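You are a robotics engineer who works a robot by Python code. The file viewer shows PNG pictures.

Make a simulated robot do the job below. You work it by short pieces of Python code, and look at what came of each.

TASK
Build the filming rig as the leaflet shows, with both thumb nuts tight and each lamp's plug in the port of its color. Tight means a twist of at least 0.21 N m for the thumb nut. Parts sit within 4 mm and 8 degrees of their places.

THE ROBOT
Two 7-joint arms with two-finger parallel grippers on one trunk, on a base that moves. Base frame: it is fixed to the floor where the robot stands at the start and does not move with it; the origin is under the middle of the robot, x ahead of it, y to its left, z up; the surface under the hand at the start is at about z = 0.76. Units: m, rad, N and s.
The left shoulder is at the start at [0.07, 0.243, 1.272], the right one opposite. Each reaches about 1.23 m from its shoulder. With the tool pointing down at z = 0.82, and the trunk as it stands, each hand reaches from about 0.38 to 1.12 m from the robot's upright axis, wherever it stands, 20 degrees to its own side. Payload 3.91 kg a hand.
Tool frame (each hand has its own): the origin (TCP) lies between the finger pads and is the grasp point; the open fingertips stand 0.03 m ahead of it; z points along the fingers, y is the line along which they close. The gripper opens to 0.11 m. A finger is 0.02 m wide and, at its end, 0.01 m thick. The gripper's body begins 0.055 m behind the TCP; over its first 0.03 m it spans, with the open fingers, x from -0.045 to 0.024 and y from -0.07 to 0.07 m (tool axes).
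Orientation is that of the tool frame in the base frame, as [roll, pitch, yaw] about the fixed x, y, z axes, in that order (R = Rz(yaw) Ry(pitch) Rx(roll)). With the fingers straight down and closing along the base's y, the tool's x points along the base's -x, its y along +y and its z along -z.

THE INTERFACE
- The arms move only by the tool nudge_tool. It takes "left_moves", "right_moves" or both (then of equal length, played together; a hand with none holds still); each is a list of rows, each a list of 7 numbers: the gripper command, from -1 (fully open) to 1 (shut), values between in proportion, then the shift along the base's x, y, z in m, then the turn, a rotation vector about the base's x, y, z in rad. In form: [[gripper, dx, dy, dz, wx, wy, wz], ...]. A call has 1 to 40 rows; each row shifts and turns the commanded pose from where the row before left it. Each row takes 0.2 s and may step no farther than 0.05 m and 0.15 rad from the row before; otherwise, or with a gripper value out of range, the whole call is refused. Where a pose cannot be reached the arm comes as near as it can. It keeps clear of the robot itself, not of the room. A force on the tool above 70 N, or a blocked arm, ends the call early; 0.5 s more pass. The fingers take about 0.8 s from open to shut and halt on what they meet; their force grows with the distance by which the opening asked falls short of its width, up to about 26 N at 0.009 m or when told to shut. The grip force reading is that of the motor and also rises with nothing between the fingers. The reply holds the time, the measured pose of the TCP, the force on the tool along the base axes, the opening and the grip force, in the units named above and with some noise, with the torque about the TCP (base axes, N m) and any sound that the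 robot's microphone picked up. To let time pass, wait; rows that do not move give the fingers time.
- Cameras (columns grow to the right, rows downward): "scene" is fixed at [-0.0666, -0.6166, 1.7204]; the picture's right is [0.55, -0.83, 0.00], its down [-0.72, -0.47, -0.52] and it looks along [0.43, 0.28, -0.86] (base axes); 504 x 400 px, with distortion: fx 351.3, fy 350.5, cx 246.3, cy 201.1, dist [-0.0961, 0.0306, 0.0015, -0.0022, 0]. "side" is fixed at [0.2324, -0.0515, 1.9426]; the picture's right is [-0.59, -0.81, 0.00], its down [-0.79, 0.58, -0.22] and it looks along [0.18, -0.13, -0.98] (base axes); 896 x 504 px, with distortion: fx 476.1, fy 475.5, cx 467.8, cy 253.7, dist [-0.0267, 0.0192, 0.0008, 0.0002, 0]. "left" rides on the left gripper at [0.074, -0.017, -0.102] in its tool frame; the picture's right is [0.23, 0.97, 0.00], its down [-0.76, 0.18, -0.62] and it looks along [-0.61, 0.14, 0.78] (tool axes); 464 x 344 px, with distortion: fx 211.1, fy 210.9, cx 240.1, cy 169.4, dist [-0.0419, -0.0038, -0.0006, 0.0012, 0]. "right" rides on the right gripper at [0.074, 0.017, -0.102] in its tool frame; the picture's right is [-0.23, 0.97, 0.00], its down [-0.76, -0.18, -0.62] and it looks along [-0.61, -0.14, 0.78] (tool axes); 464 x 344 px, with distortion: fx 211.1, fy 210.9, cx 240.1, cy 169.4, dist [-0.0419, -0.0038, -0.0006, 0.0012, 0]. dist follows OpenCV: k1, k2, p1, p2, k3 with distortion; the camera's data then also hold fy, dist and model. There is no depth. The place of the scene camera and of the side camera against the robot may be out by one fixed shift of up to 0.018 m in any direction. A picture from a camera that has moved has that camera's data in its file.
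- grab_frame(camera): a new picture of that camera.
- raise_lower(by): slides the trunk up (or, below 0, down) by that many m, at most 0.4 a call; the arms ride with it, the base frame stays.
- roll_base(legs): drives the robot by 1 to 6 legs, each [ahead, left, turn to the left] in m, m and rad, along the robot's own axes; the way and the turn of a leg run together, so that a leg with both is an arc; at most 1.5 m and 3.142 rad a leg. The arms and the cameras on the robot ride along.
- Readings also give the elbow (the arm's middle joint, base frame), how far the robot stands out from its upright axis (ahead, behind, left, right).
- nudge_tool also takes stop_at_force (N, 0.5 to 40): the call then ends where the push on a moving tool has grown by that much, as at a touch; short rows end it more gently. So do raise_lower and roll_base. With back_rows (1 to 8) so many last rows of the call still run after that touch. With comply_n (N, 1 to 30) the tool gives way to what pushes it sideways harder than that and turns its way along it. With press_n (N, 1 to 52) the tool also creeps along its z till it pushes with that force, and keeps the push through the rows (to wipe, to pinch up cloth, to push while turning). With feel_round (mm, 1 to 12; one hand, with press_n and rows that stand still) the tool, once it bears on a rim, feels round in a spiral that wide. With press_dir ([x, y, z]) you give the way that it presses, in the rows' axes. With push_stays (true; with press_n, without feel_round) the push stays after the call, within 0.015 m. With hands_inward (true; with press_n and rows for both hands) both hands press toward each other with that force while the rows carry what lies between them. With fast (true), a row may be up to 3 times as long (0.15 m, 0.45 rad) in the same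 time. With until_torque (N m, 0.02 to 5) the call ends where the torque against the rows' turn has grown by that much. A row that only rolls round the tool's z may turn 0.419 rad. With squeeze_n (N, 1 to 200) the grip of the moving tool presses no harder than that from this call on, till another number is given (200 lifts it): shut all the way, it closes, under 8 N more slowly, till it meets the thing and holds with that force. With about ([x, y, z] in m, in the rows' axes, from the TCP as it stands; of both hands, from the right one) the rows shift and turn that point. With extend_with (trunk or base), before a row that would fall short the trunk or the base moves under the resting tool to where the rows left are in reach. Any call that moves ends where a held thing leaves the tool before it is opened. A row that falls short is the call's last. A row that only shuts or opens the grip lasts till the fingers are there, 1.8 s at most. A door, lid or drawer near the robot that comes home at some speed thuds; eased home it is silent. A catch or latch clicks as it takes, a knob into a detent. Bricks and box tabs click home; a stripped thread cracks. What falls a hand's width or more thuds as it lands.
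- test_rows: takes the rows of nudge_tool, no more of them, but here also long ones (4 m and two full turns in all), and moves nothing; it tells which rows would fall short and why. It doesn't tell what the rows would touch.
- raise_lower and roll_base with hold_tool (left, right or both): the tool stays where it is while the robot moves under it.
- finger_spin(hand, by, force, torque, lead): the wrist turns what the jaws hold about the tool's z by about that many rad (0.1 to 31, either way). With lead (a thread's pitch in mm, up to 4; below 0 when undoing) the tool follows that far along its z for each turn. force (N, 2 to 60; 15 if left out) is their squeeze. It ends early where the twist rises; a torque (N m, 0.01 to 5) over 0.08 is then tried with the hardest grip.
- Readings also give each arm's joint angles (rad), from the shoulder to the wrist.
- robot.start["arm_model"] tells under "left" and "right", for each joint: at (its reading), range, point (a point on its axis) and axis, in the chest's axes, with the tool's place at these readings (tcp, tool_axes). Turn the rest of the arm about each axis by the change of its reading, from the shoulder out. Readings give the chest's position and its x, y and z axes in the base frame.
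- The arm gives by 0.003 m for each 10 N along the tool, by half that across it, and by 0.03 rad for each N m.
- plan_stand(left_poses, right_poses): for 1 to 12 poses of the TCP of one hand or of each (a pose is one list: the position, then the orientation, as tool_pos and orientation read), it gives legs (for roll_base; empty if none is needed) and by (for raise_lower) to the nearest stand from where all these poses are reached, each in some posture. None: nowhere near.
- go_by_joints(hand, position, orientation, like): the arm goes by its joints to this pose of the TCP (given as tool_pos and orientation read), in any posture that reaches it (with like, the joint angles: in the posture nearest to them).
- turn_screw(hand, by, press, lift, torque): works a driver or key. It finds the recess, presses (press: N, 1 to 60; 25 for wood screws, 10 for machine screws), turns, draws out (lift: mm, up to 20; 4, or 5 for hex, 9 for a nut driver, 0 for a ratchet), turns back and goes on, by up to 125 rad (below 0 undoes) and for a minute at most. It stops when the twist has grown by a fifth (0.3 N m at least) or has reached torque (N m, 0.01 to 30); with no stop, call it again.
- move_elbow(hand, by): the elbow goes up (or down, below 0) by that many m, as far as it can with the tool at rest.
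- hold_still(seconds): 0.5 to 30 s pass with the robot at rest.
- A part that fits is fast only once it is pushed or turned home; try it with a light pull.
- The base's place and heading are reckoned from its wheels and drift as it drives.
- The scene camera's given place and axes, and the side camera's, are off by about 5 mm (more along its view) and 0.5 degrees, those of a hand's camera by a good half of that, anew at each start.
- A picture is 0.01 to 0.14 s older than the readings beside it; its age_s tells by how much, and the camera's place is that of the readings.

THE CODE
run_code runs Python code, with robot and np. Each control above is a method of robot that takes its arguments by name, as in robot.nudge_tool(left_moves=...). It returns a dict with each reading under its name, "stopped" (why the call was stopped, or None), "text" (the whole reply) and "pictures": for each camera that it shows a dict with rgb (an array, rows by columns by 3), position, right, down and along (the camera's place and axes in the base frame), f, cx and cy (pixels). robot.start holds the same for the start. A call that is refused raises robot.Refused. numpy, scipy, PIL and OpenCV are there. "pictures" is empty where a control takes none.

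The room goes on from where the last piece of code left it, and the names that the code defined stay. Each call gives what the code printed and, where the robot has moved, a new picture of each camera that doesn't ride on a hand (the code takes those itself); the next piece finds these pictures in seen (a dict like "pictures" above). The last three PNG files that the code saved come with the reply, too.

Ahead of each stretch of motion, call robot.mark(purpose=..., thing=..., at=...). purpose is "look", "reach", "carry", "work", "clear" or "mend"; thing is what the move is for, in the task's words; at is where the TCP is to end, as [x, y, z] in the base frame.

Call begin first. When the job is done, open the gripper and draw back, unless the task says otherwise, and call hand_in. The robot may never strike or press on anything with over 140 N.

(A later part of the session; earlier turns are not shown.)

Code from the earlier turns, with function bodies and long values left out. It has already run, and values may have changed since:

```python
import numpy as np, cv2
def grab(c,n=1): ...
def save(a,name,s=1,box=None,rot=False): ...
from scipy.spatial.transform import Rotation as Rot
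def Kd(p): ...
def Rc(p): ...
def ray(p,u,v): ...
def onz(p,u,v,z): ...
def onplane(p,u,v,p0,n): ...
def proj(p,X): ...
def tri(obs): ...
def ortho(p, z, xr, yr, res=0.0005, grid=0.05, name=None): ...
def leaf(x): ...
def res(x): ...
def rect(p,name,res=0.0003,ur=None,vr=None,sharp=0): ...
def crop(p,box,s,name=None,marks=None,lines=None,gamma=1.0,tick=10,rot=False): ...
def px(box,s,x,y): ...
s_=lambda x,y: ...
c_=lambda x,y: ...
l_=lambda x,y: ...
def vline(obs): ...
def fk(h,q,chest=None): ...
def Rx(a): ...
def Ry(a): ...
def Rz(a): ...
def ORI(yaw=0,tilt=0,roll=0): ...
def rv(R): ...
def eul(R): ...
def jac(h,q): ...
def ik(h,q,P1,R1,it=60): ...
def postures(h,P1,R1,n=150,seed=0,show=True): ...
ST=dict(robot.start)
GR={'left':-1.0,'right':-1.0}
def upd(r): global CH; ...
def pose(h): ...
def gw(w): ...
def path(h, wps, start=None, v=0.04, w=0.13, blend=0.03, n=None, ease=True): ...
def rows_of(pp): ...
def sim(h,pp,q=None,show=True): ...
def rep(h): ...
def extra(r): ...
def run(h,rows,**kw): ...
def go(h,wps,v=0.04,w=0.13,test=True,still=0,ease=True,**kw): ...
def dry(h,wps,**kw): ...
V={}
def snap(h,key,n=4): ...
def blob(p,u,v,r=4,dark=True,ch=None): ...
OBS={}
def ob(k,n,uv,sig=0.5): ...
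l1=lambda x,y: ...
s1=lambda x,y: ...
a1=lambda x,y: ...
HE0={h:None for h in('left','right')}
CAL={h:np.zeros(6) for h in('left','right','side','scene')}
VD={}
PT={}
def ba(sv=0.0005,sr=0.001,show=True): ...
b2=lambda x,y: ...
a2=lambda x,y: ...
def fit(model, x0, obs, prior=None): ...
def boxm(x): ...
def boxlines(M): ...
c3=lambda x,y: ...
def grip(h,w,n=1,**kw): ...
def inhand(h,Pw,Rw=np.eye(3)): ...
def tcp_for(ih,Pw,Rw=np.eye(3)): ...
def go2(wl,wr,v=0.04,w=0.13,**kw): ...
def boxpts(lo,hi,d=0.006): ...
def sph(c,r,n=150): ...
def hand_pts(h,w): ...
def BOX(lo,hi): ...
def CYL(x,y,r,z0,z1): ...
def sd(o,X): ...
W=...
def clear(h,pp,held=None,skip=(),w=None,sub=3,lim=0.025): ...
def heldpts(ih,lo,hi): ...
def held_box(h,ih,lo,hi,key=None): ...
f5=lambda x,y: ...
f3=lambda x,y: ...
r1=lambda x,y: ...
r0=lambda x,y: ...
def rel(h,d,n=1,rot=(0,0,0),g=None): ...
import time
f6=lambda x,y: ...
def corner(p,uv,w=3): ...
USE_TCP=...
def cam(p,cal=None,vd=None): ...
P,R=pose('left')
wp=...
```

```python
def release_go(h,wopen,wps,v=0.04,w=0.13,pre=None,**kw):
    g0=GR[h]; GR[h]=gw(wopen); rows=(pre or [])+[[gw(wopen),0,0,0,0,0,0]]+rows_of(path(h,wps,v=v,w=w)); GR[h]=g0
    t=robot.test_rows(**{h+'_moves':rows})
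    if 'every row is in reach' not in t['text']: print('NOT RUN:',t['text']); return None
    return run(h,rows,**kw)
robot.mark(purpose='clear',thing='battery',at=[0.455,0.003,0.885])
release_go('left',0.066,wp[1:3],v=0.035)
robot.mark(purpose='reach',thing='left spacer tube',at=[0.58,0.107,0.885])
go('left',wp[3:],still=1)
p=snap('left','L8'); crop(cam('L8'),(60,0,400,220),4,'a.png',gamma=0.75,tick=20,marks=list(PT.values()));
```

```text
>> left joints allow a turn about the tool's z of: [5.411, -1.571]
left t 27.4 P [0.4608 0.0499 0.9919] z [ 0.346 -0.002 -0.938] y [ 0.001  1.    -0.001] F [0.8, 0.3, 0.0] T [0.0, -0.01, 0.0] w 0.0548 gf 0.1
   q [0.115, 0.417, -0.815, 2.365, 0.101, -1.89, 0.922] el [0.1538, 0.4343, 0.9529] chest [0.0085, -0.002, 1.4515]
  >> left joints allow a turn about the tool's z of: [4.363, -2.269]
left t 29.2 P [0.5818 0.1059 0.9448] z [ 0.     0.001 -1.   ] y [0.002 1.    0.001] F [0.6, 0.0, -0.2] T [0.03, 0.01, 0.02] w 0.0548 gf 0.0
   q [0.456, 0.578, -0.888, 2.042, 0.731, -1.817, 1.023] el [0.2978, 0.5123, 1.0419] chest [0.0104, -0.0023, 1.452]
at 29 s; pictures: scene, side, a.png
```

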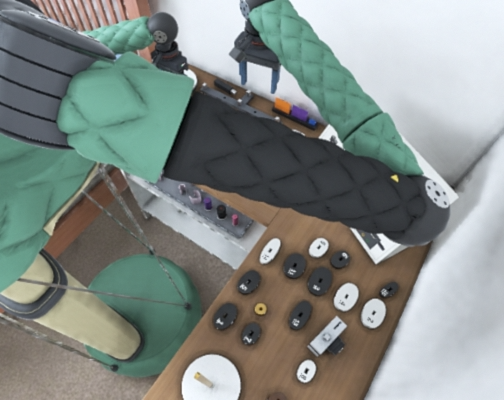

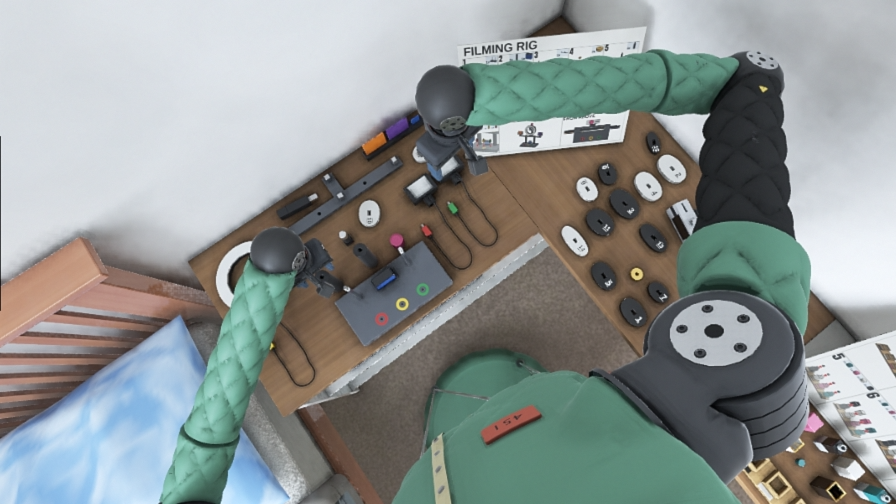

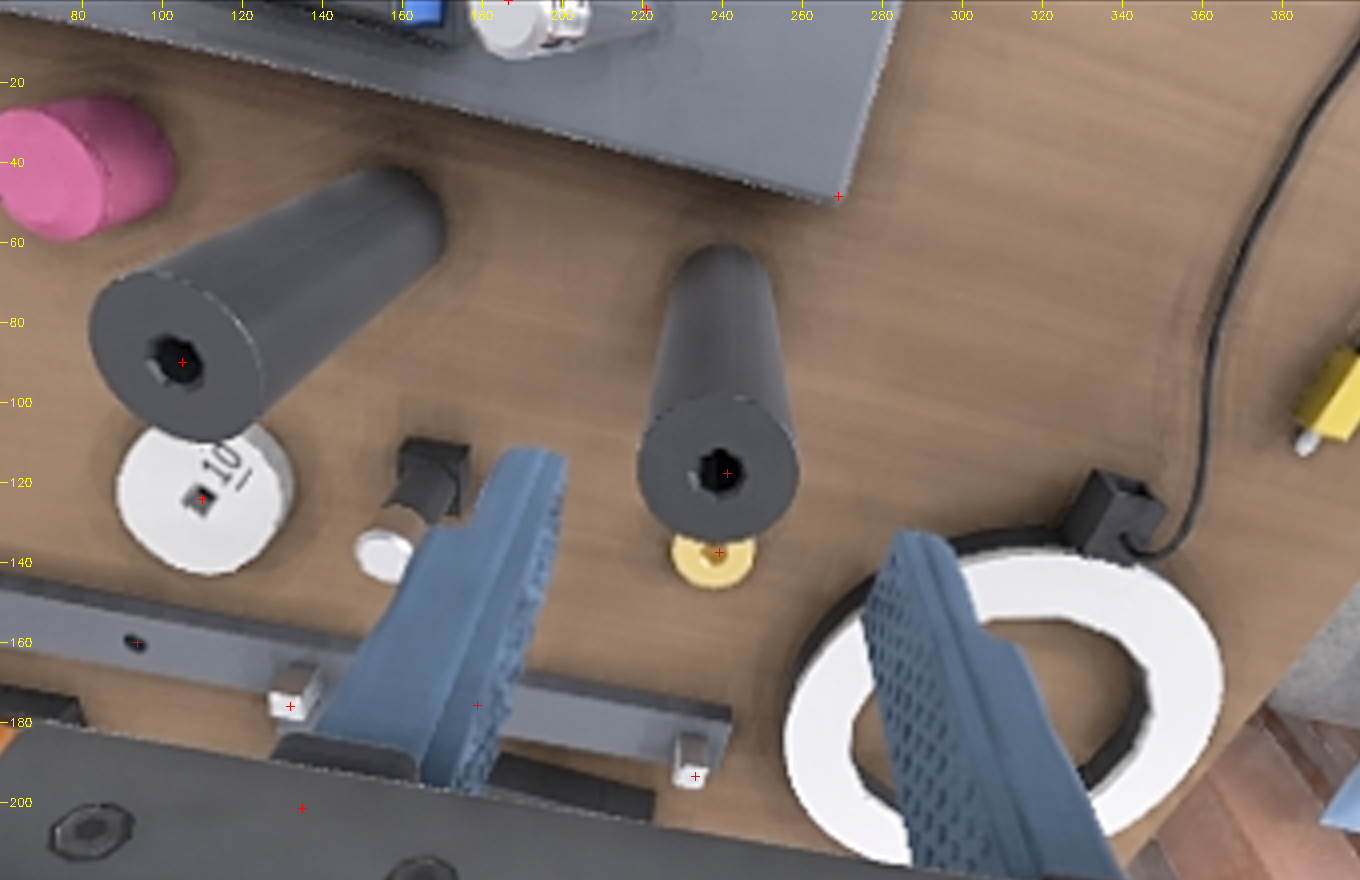

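```python
f8=lambda x,y:px((60,0),4,x,y); L8=V['L8']
for n,xy,sg in(('tubeL',(718,469),0.4),('tubeR',(176,359),0.4),('d10',(199,500),0.4),('holeR',(135,642),0.3),('pegC',(289,707),0.5),('pegL',(691,777),0.5),('nut1',(713,553),0.5),('rodL',(508,22),1.5)): ob('L8',n,f8(*xy),sg)
ba(sv=0.0006,sr=0.0007,show=False); print(VD['L8']); 
for n in('tubeL','tubeR','rodL','rodR'): print(n,PT[n])
c=cam('L8'); print(onz(c,*f8(638,470),PT['tubeL'][2]),onz(c,*f8(800,470),PT['tubeL'][2]),onz(c,*f8(689,470),PT['tubeL'][2]),onz(c,*f8(746,470),PT['tubeL'][2]))
print(c['tcpc'][0],pose('left')[0])
def goto(h,P1,R1=None,g=None,**kw):
    return go(h,[(P1,R1,g)],**kw)
T=PT['tubeL']
goto('left',[T[0],T[1],0.886],ORI(0,0),0.048,v=0.025,test=False)
grip('left',0)
p=snap('left','L9'); crop(cam('L9'),(140,0,340,220),4,'a.png',gamma=0.75,tick=20,marks=list(PT.values()));
```

```text
cost 81.1 dof 155
left [-2.   1.4  3.3  3.5 -6.5 -0.9] +- [0.7 0.7 1.1 1.4 1.7 2.1]
right [ 0.8 -3.3  1.7 -0.6 -1.6  1. ] +- [1.4 1.6 1.4 2.7 3.3 2.5]
side [ 7.6  2.8 -6.9  1.9  1.3 -4.4] +- [3.1 3.2 3.6 2.6 2.5 2.2]
scene [ 8.1  8.  -6.2  1.9 -3.3  4.3] +- [3.9 4.3 4.5 3.1 2.9 2.7]
C0 rms 0.14 []
L0 rms 0.17 []
L1 rms 0.41 [('rodRb', [1.5, -0.4])]
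L2 rms 0.24 []
L3 rms 0.44 []
L5 rms 0.22 []
L6 rms 0.2 []
L7 rms 0.22 []
L8 rms 0.96 [('rodL', [-1.8, -3.2])]
R0 rms 0.11 []
R1 rms 0.46 [('rodRb', [-0.9, -1.3])]
S0 rms 0.24 []
S1 rms 0.09 []
[-0.0002  0.0008  0.0005  0.0001  0.0002  0.    ]
tubeL [0.5804 0.1067 0.8896]
tubeR [0.5813 0.0037 0.8895]
rodL [0.5138 0.0711 0.9476]
rodR [ 0.5133 -0.07    0.9478]
[0.5838 0.0911 0.8896] [0.5765 0.122  0.8896] [0.5815 0.1008 0.8896] [0.579  0.1117 0.8896]
[0.5815 0.1073 0.945 ] [0.5818 0.1059 0.9448]
  >> left joints allow a turn about the tool's z of: [4.712, -2.793]
left t 30.3 P [0.5793 0.1062 0.8868] z [ 0.     0.002 -1.   ] y [0.002 1.    0.002] F [-0.1, 0.5, -0.5] T [-0.02, -0.01, 0.01] w 0.0477 gf 0.0
   q [0.412, 0.572, -0.918, 1.969, 0.674, -1.726, 0.99] el [0.2776, 0.5095, 1.0292] chest [0.0105, -0.0026, 1.4519]
  >> left joints allow a turn about the tool's z of: [4.712, -2.793]
left t 31.1 P [0.5794 0.1058 0.8867] z [-0.004  0.003 -1.   ] y [-0.001  1.     0.003] F [-0.6, 0.3, 0.6] T [0.08, -0.02, 0.01] w 0.0313 gf 25.9
   q [0.414, 0.571, -0.92, 1.967, 0.672, -1.728, 0.991] el [0.2812, 0.5093, 1.0296] chest [0.0104, -0.0025, 1.4519]
at 31 s; pictures: scene, side, a.png
```

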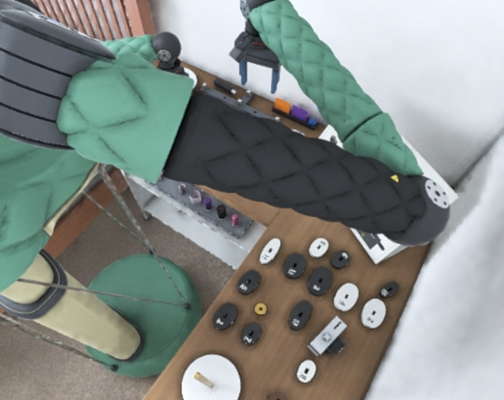

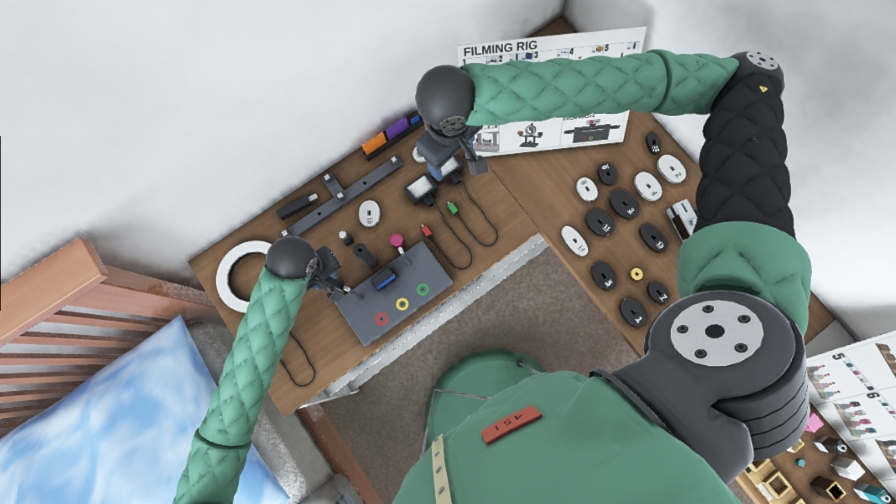

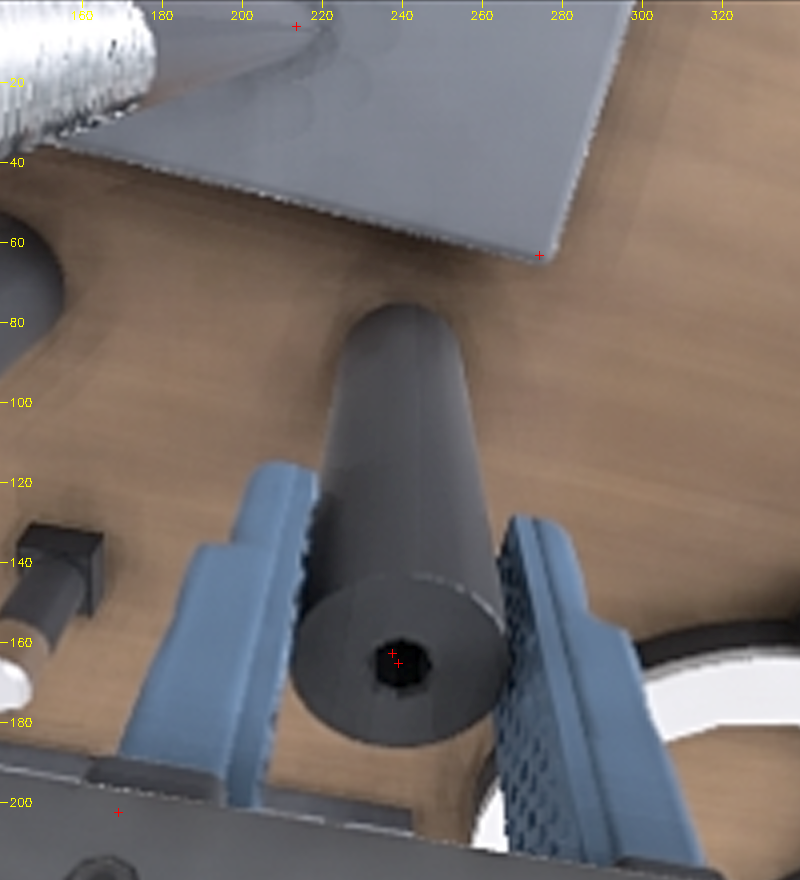

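```python
def circ(c,r,R=np.eye(3),n=40):
    a=np.linspace(0,2*np.pi,n); return np.array(c)+(np.c_[np.cos(a),np.sin(a),0*a]*r)@R.T
Pc,Rc_=cam('L9')['tcpc']
IHT=(Rc_.T@(np.array([T[0],T[1],0.76])-Pc),Rc_.T); print(IHT[0])
IHT[0][1]=0
RODL=np.array([0.5134,0.0709]); RODR=np.array([0.5131,-0.0702])
Ph,Rh=tcp_for((IHT[0],ORI(0,0).T),[RODL[0],RODL[1],0.957])
robot.mark(purpose='carry',thing='left spacer tube',at=[Ph[0],Ph[1],0.917])
go('left',[([0.578,0.106,1.05],ORI(0,0)),([0.56,0.096,1.092],),([0.525,0.077,1.095],),(Ph,Rh)],still=1)
p=snap('left','L10'); c=cam('L10'); P,R=c['tcpc']; B=P+R@IHT[0]; print(B)
crop(c,(180,20,300,190),7,'a.png',gamma=0.75,lines=[circ(B,0.016,R),circ(P+R@(IHT[0]-[0,0,0.1296]),0.016,R),circ([*RODL,0.79],0.004),circ([*RODL,0.9],0.004)]);
```

```text
[-0.0015 -0.0001  0.1266]
  >> left joints allow a turn about the tool's z of: [4.712, -1.571]
left t 33.4 P [0.512  0.0675 1.0821] z [ 0.002 -0.006 -1.   ] y [ 0.001  1.    -0.006] F [0.3, -0.1, -0.2] T [0.01, 0.0, -0.03] w 0.0313 gf 26.0
   q [0.883, 0.679, -1.246, 2.295, 1.073, -1.796, 1.47] el [0.4186, 0.5572, 1.179] chest [0.0111, -0.0013, 1.451]
[0.5134 0.0676 0.956 ]
at 33 s; pictures: scene, side, a.png
```

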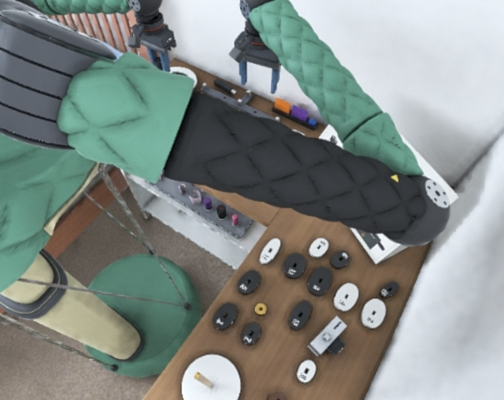

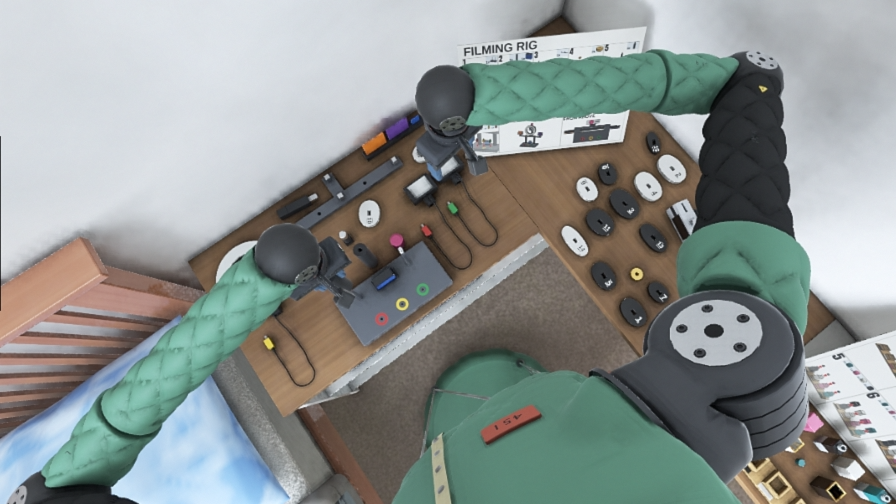

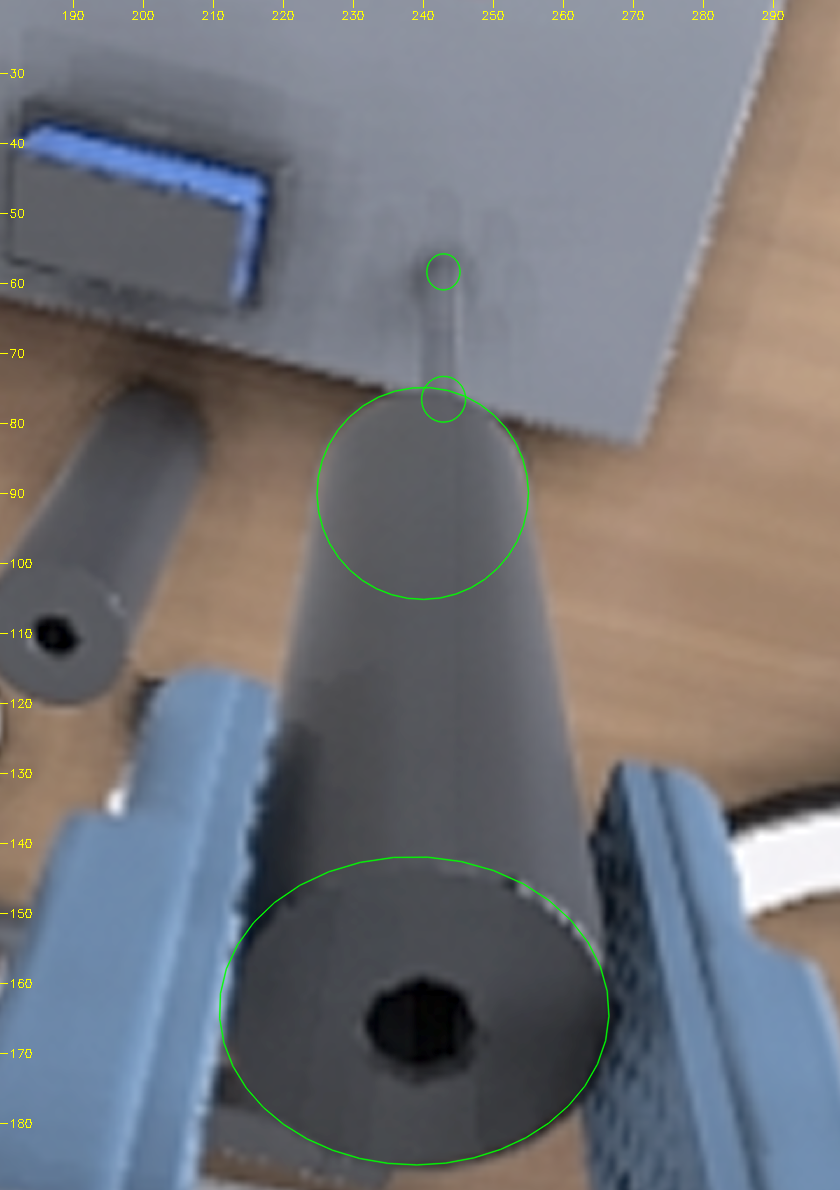

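```python
dr=rv(ORI(0,0)@R.T); print(dr)
run('left',rel('left',[0,0.002,-0.003],1,dr)+rel('left',[0,0,-0.022],5),stop_at_force=5)
```

```text
[0.0047 0.0024 0.0005]
  >> left joints allow a turn about the tool's z of: [4.712, -1.745]
left t 35.0 P [0.5104 0.0723 1.0564] z [ 0.005 -0.01  -1.   ] y [-0.001  1.    -0.01 ] F [1.7, -3.1, -0.2] T [-0.34, -0.21, -0.02] w 0.0315 gf 26.2
   q [0.852, 0.695, -1.265, 2.281, 1.025, -1.756, 1.445] el [0.4083, 0.5619, 1.1723] chest [0.0116, -0.0015, 1.4518]
at 35 s; pictures: scene, side
```

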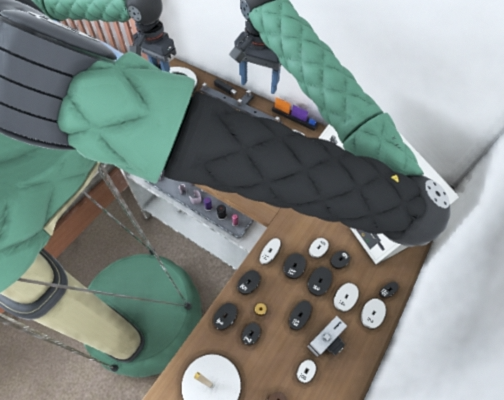

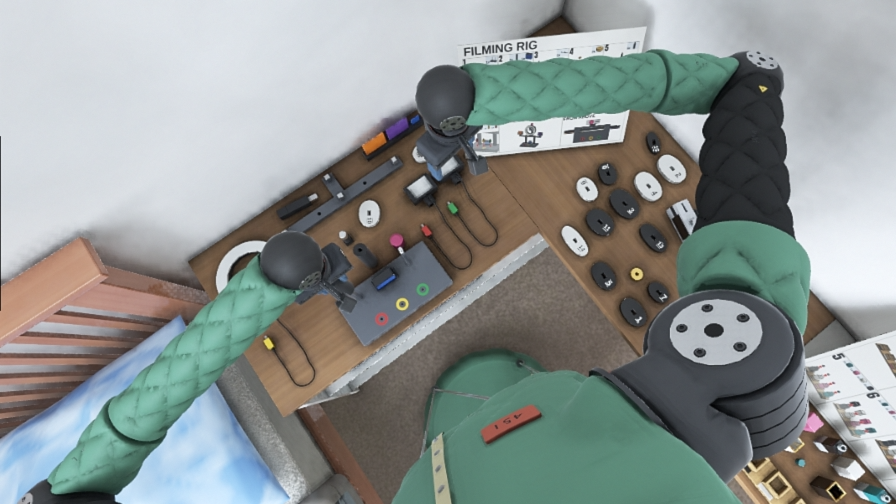

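```python
CMD={}
def run(h,rows,**kw):
    P0,R0_=CMD.get(h) or pose(h)
    r=upd(robot.nudge_tool(**{h+'_moves':rows},**kw)); GR[h]=rows[-1][0]; extra(r)
    P=P0.copy();R=R0_.copy()
    for row in rows: P=P+row[1:4]; R=Rot.from_rotvec(row[4:7]).as_matrix()@R
    if r.get('stopped') or any(k in kw for k in('press_n','comply_n','about','extend_with')): CMD[h]=pose(h)
    else: CMD[h]=(P,R)
    rep(h); Pm,Rm=pose(h); print('   err mm',((Pm-CMD[h][0])*1e3).round(1),'mrad',(rv(Rm@CMD[h][1].T)*1e3).round(1)); return r
run('left',rel('left',[0.0012,-0.002,-0.012],1)+rel('left',[0,0,-0.114],4))
```

```text
>> left joints allow a turn about the tool's z of: [4.887, -2.094]
left t 36.4 P [0.5127 0.0708 0.9317] z [ 0.    -0.004 -1.   ] y [-0.001  1.    -0.004] F [2.4, -5.2, 0.4] T [-0.04, -0.06, -0.05] w 0.0315 gf 26.0
   q [0.747, 0.686, -1.368, 2.136, 0.857, -1.6, 1.368] el [0.3769, 0.5558, 1.1322] chest [0.0116, -0.0019, 1.4515]
   err mm [1.1 0.5 1.3] mrad [6. 5. 0.]
at 36 s; pictures: scene, side
```

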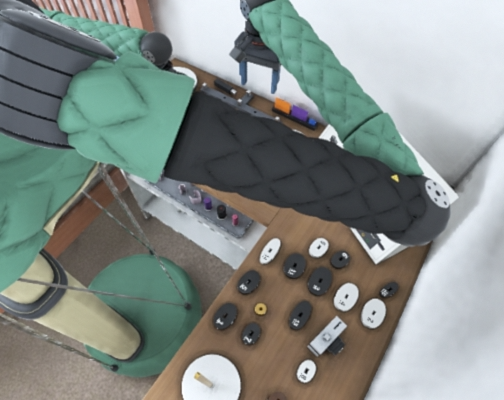

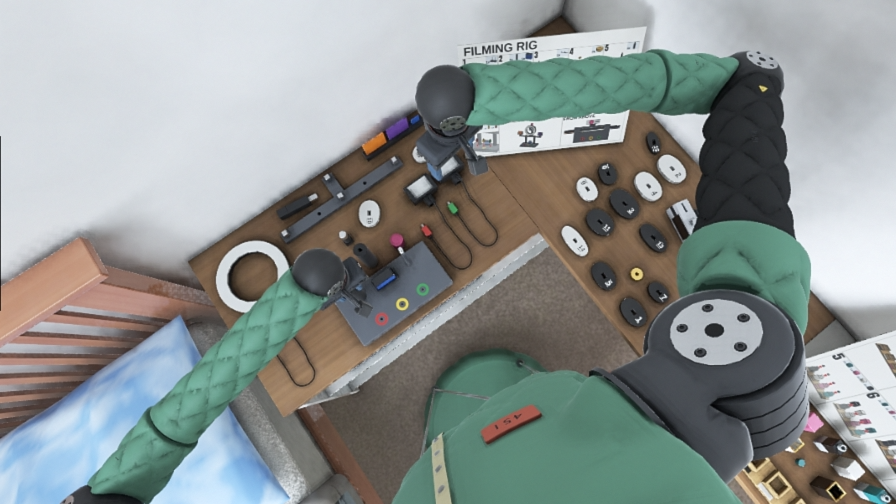

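```python
run('left',rel('left',[0.0007,-0.0015,-0.006],1)+rel('left',[0,0,-0.014],4),stop_at_force=9)
p=snap('left','L11'); c=cam('L11')
crop(c,(100,0,380,220),4,'a.png',gamma=0.75,tick=20,marks=list(PT.values()),lines=[circ([*RODL,0.9476],0.003),circ([*RODL,0.92],0.016)]);
```

```text
STOPPED: stopped in row 5 (left hand): the force on the tool changed by as much as was asked; the commanded pose now lies on the row's line, as far along as the tool got
  >> left joints allow a turn about the tool's z of: [4.887, -2.269] | stopped in row 5 (left hand): the force on the tool changed by as much as was asked; the commanded pose now lies on the row's line, as far along as the tool got
left t 38.2 P [0.5126 0.0716 0.9157] z [-0.005 -0.001 -1.   ] y [ 0.002  1.    -0.001] F [-2.4, -0.2, -2.0] T [0.04, 0.09, 0.02] w 0.0315 gf 26.4
   q [0.735, 0.679, -1.374, 2.11, 0.841, -1.585, 1.36] el [0.3734, 0.5535, 1.1287] chest [0.0115, -0.0024, 1.4503]
   err mm [0. 0. 0.] mrad [0. 0. 0.]
at 38 s; pictures: scene, side, a.png
```

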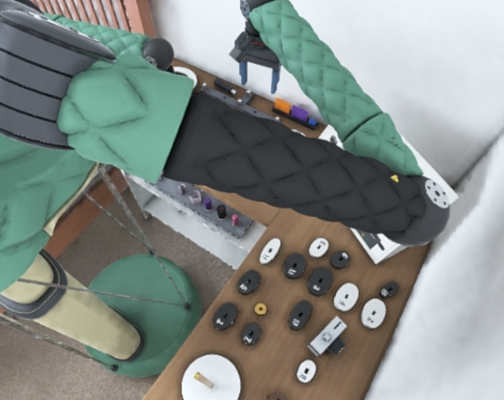

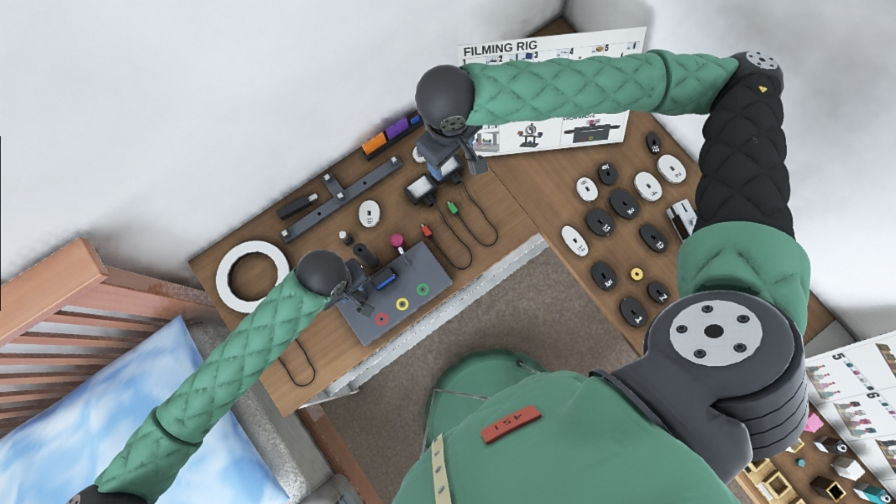

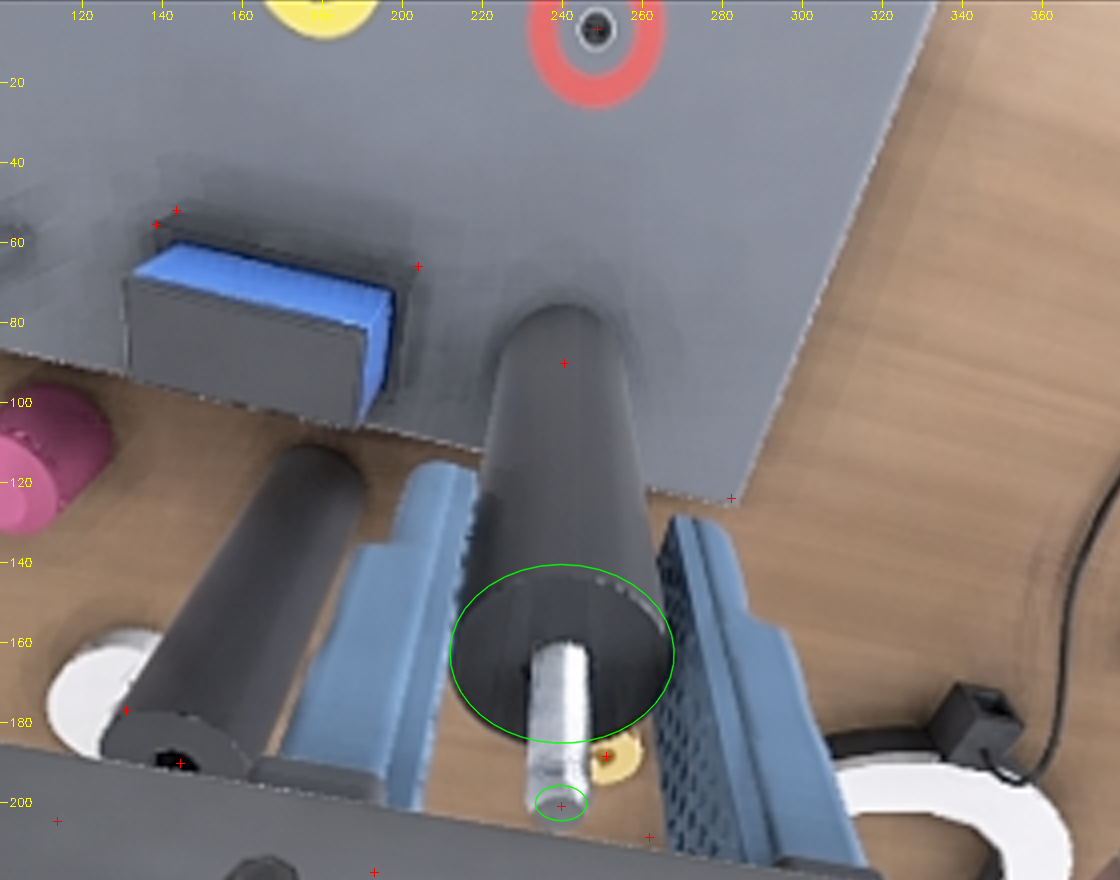

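```python
f11=lambda x,y:px((100,0),4,x,y)
ob('L11','portR',f11(596,29),0.3); ob('L11','nut1',f11(607,757),0.5); ob('L11','rodLt',f11(558,812),0.6); ob('L8','rodLt',f8(508,22),0.8); OBS['rodL'].pop('L8'); ob('L11','tubeR',f11(178,764),0.7)
ob('L1','rodLt',a1(327,1026),0.7)
W['tubeL']=CYL(0.5137,0.0705,0.016,0.79,0.92)
def path0(h): return CMD.get(h) or pose(h)
_path=path
def path(h,wps,start=None,**kw): return _path(h,wps,start=start or path0(h),**kw)
T=PT['tubeR']
wp=[([0.5126,0.0716,0.985],ORI(0,0)),([0.535,0.05,1.0],),([0.575,0.01,0.98],),([T[0],T[1],0.94],)]
clear('left',path('left',wp),w=0.052)
robot.mark(purpose='reach',thing='right spacer tube',at=[T[0],T[1],0.886])
release_go('left',0.052,wp,v=0.035)
p=snap('left','L12'); crop(cam('L12'),(60,0,400,220),4,'a.png',gamma=0.75,tick=20,marks=list(PT.values()),lines=[circ(T,0.016)]);
```

```text
clr ('fingers', 'tubeL') 8.9 at [0.513 0.072 0.931]
  clr ('fingers', 'rodL') 14.9 at [0.53  0.055 0.992]
  clr ('fingers', 'tubeR') 22.3 at [0.581 0.004 0.94 ]
  >> left joints allow a turn about the tool's z of: [4.712, -2.094]
left t 41.4 P [0.5823 0.0044 0.941 ] z [ 0.008  0.001 -1.   ] y [-0.002  1.     0.001] F [0.3, -0.9, -0.4] T [0.02, 0.04, -0.03] w 0.0523 gf 0.0
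   q [0.81, 0.531, -1.339, 1.97, 0.892, -1.637, 1.337] el [0.4295, 0.4862, 1.1269] chest [0.0114, -0.0024, 1.452]
   err mm [1.  0.7 1. ] mrad [ 0.6 -8.   1.6]
at 41 s; pictures: scene, side, a.png
```

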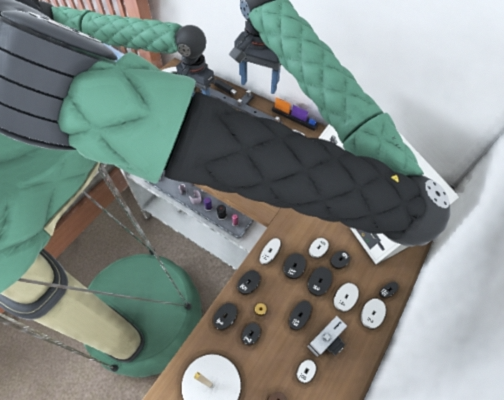

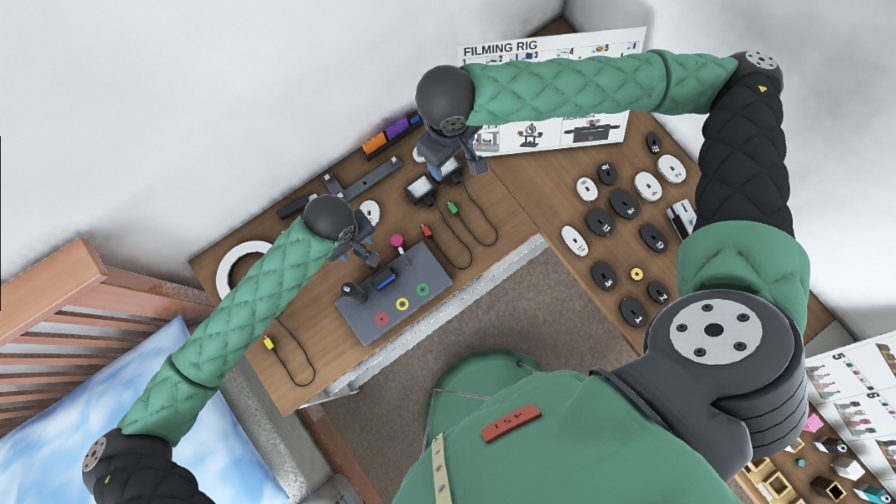

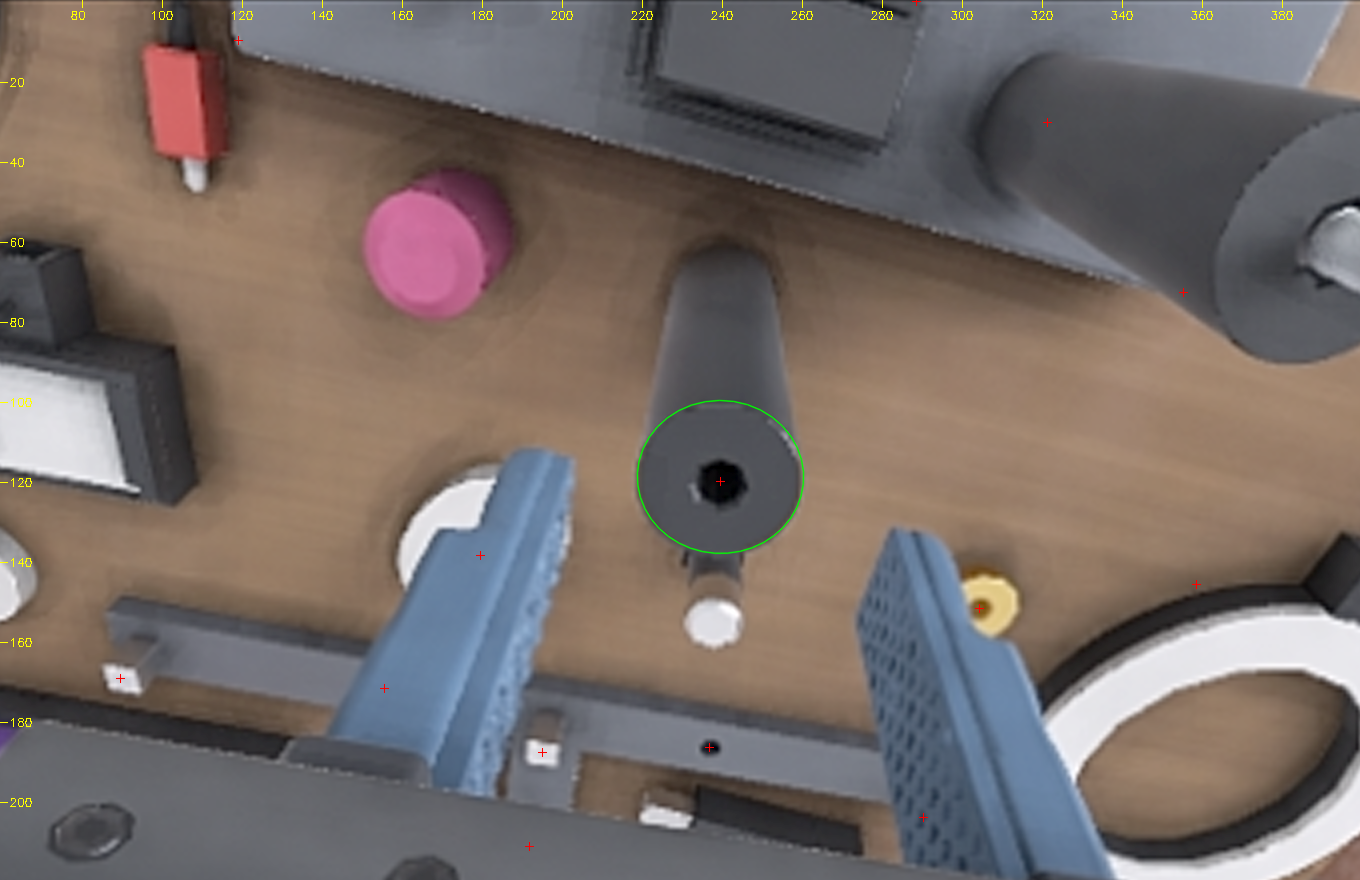

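```python
for n,xy,sg in(('tubeR',(721,482),0.3),('holeL',(711,747),0.3),('pegC',(543,752),0.4),('pegR',(122,679),0.4),('nut1',(981,607),0.4)): ob('L12',n,f8(*xy),sg)
ob('L12','micT',f8(714,623),0.4); ob('L0','micT',l_(564,217)[1:],0.5); ob('L1','micT',a1(728,1052),0.5); ob('R1','micT',r1(1282,481),0.6); ob('S1','micT',s1(784,740),0.4)
ob('L12','pinkT',f8(420,258),0.6); ob('L1','pinkT',a1(340,1121),0.7); ob('R1','pinkT',r1(1113,303),0.7); ob('S1','pinkT',s1(1079,766),0.5)
goto('left',[T[0],T[1],0.886],ORI(0,0),0.048,v=0.025,test=False)
grip('left',0)
p=snap('left','L13'); Pc,Rc_=cam('L13')['tcpc']
t=Rc_.T@(np.array([T[0],T[1],0.76])-Pc); print(t); t[1]=0; IHT=(t,ORI(0,0).T)
RODL=np.array([0.5140,0.0705]); RODR=np.array([0.5137,-0.0702])
Ph,Rh=tcp_for(IHT,[RODR[0],RODR[1],0.957])
robot.mark(purpose='carry',thing='right spacer tube',at=[Ph[0],Ph[1],0.917])
go('left',[([0.58,0.0,1.04],ORI(0,0)),([0.56,-0.025,1.092],),([0.525,-0.06,1.095],),(Ph,Rh)],still=1)
p=snap('left','L14'); c=cam('L14'); P,R=c['tcpc']; B=P+R@IHT[0]; print(B)
crop(c,(180,20,300,190),6,'a.png',gamma=0.75,lines=[circ(B,0.016,R),circ(P+R@(IHT[0]-[0,0,0.1296]),0.016,R),circ([*RODR,0.79],0.004),circ([*RODR,0.9],0.004)]);
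```

```text
>> left joints allow a turn about the tool's z of: [4.712, -2.618]
left t 42.6 P [0.5818 0.0032 0.8855] z [ 0.005 -0.    -1.   ] y [-0.004  1.    -0.   ] F [-0.7, 0.3, 0.4] T [0.0, -0.02, 0.0] w 0.0475 gf 0.0
   q [0.77, 0.518, -1.375, 1.894, 0.84, -1.562, 1.307] el [0.4163, 0.4816, 1.1081] chest [0.0113, -0.0025, 1.4524]
   err mm [ 0.5 -0.5 -0.5] mrad [-0.4 -5.   3.6]
  >> left joints allow a turn about the tool's z of: [4.712, -2.618]
left t 43.5 P [0.5821 0.003  0.8868] z [ 0.003 -0.002 -1.   ] y [-0.004  1.    -0.002] F [-0.2, -0.5, 1.4] T [-0.03, 0.07, 0.02] w 0.0316 gf 25.3
   q [0.771, 0.518, -1.372, 1.894, 0.843, -1.562, 1.306] el [0.4163, 0.4816, 1.1081] chest [0.0111, -0.0025, 1.4524]
   err mm [ 0.8 -0.7  0.8] mrad [-1.6 -3.   3.6]
[0.0014 0.0013 0.1261]
  >> left joints allow a turn about the tool's z of: [4.887, -1.396]
left t 46.0 P [ 0.5148 -0.0711  1.0814] z [ 0.003 -0.002 -1.   ] y [-0.002  1.    -0.002] F [0.2, -0.2, -1.2] T [-0.03, 0.03, 0.0] w 0.0316 gf 26.1
   q [1.073, 0.417, -1.456, 2.15, 1.126, -1.735, 1.67] el [0.5181, 0.4299, 1.2112] chest [0.0123, -0.0023, 1.4504]
   err mm [-0.3 -0.9 -1.7] mrad [-1.6 -3.   1.6]
[ 0.5136 -0.0714  0.9562]
at 46 s; pictures: scene, side, a.png
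```

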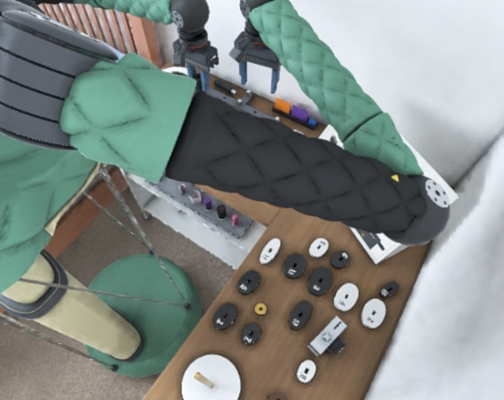

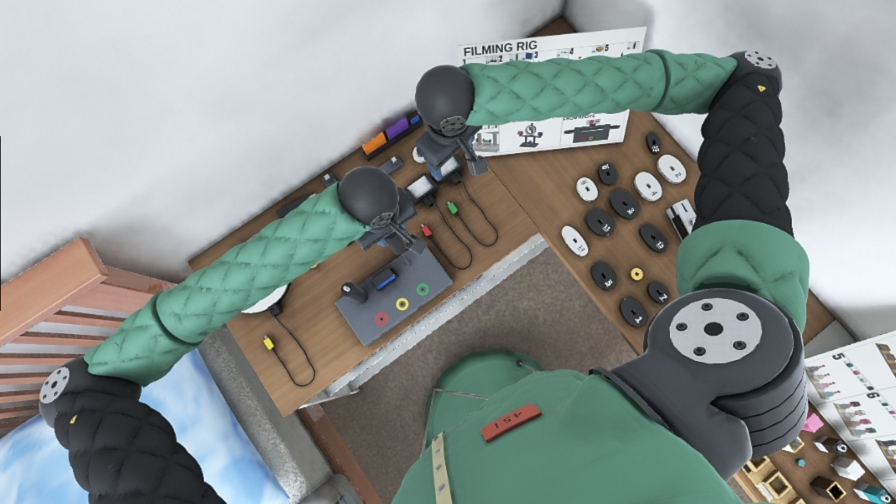

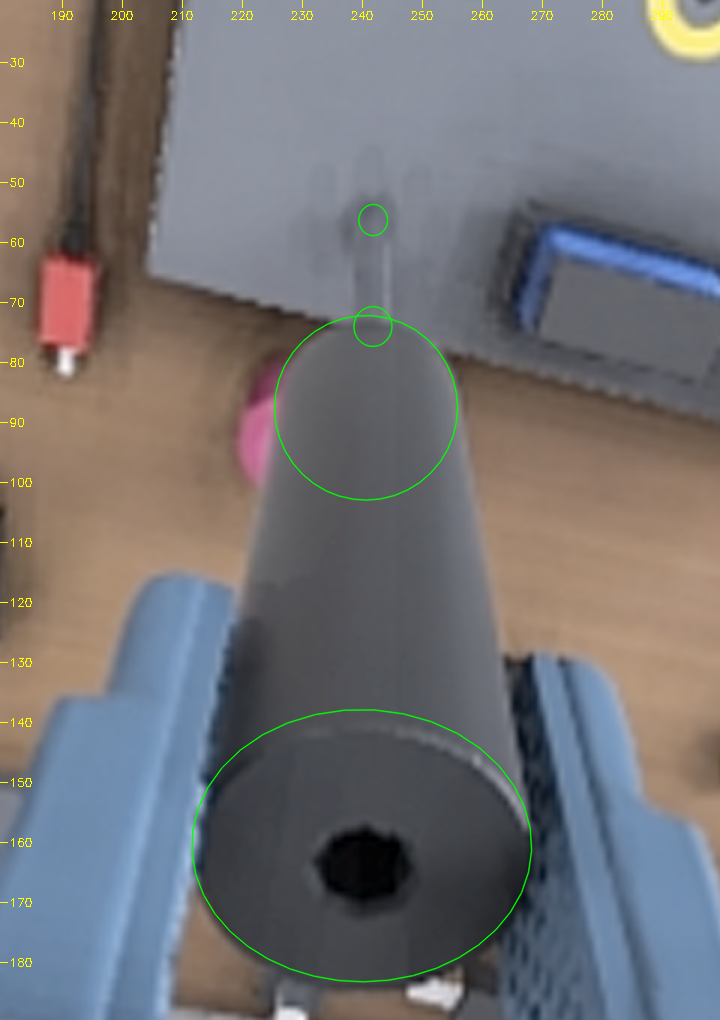

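```python
r=run('left',rel('left',[-0.0006,0.0002,-0.004],1)+rel('left',[0,0,-0.018],4),stop_at_force=5)
if not r['stopped'] and np.linalg.norm(r['left_force'])<4:
    F=np.array(r['left_force']); z=CMD['left'][0][2]
    run('left',rel('left',[F[0]*0.0005,F[1]*0.0005,-0.015],1)+rel('left',[0,0,0.925-(z-0.015)],4))
    F=np.array(ST['left_force'])
    run('left',rel('left',[F[0]*0.0002,F[1]*0.0002,-0.004],1)+rel('left',[0,0,-0.010],3),stop_at_force=9)
p=snap('left','L15'); c=cam('L15')
crop(c,(100,0,380,220),4,'a.png',gamma=0.75,tick=20,marks=list(PT.values()),lines=[circ([*RODR,0.9485],0.003),circ([*RODR,0.92],0.016)]);
```

```text
STOPPED: stopped in row 4 (left hand): the force on the tool changed by as much as was asked; the commanded pose now lies on the row's line, as far along as the tool got
  >> left joints allow a turn about the tool's z of: [4.887, -1.396] | stopped in row 4 (left hand): the force on the tool changed by as much as was asked; the commanded pose now lies on the row's line, as far along as the tool got
left t 47.4 P [ 0.5164 -0.0714  1.0718] z [ 0.001  0.005 -1.   ] y [-0.002  1.     0.005] F [0.7, 0.8, -1.2] T [0.08, 0.02, 0.02] w 0.0316 gf 25.9
   q [1.063, 0.417, -1.464, 2.14, 1.11, -1.726, 1.662] el [0.5169, 0.4299, 1.2027] chest [0.0121, -0.0026, 1.4504]
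   err mm [0. 0. 0.] mrad [0. 0. 0.]
at 47 s; pictures: scene, side, a.png
```

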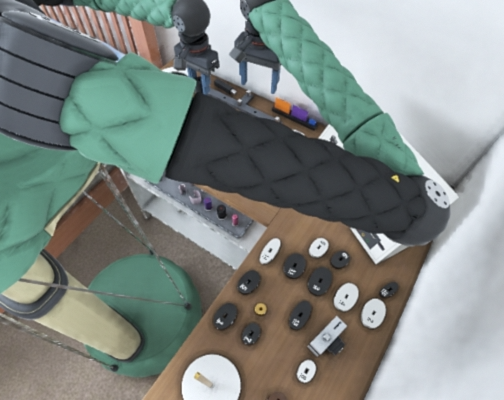

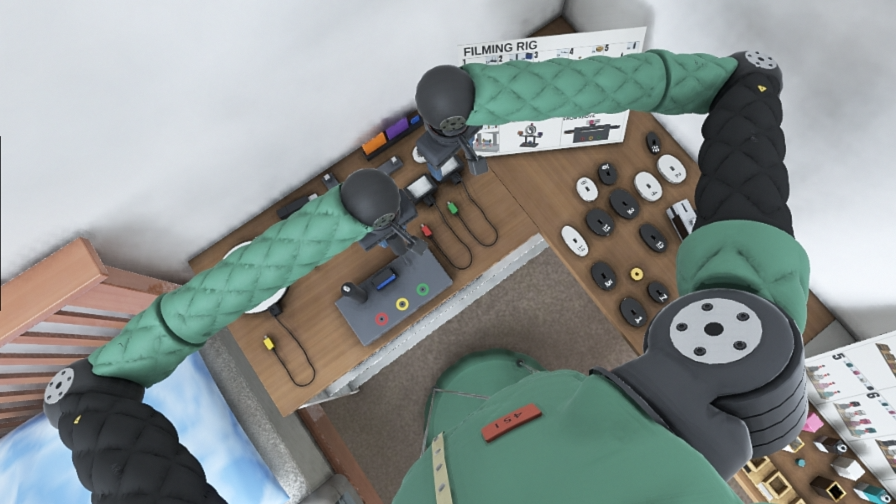

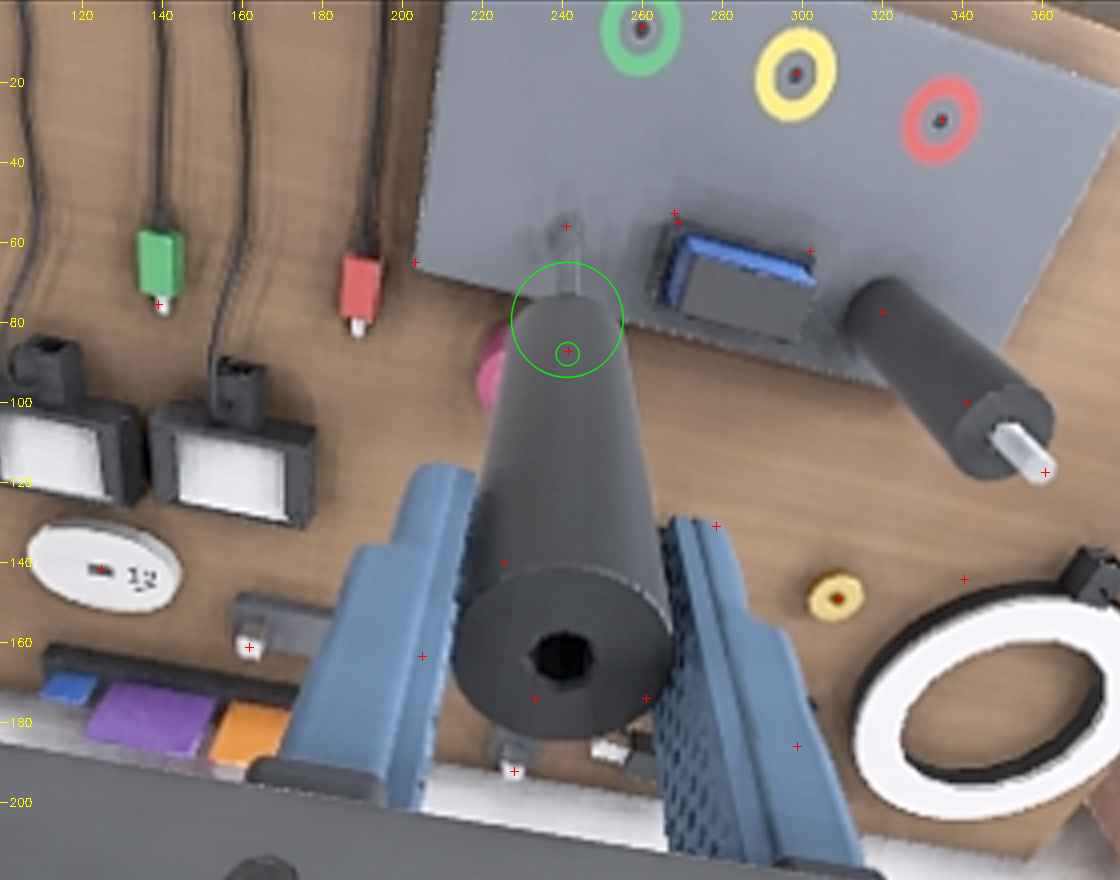

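```python
r=run('left',rel('left',[0,0.0005,-0.002],1)+rel('left',[0,0,-0.014],4),stop_at_force=8)
```

```text
>> left joints allow a turn about the tool's z of: [4.887, -1.571]
left t 48.7 P [ 0.5141 -0.0714  1.0565] z [ 0.001  0.005 -1.   ] y [-0.002  1.     0.005] F [-0.9, 1.3, -1.5] T [0.09, 0.05, -0.03] w 0.0316 gf 25.9
   q [1.045, 0.419, -1.478, 2.128, 1.087, -1.712, 1.653] el [0.5108, 0.4293, 1.1997] chest [0.012, -0.0024, 1.4504]
   err mm [-2.3 -0.5  0.7] mrad [0. 0. 0.]
at 49 s; pictures: scene, side
```

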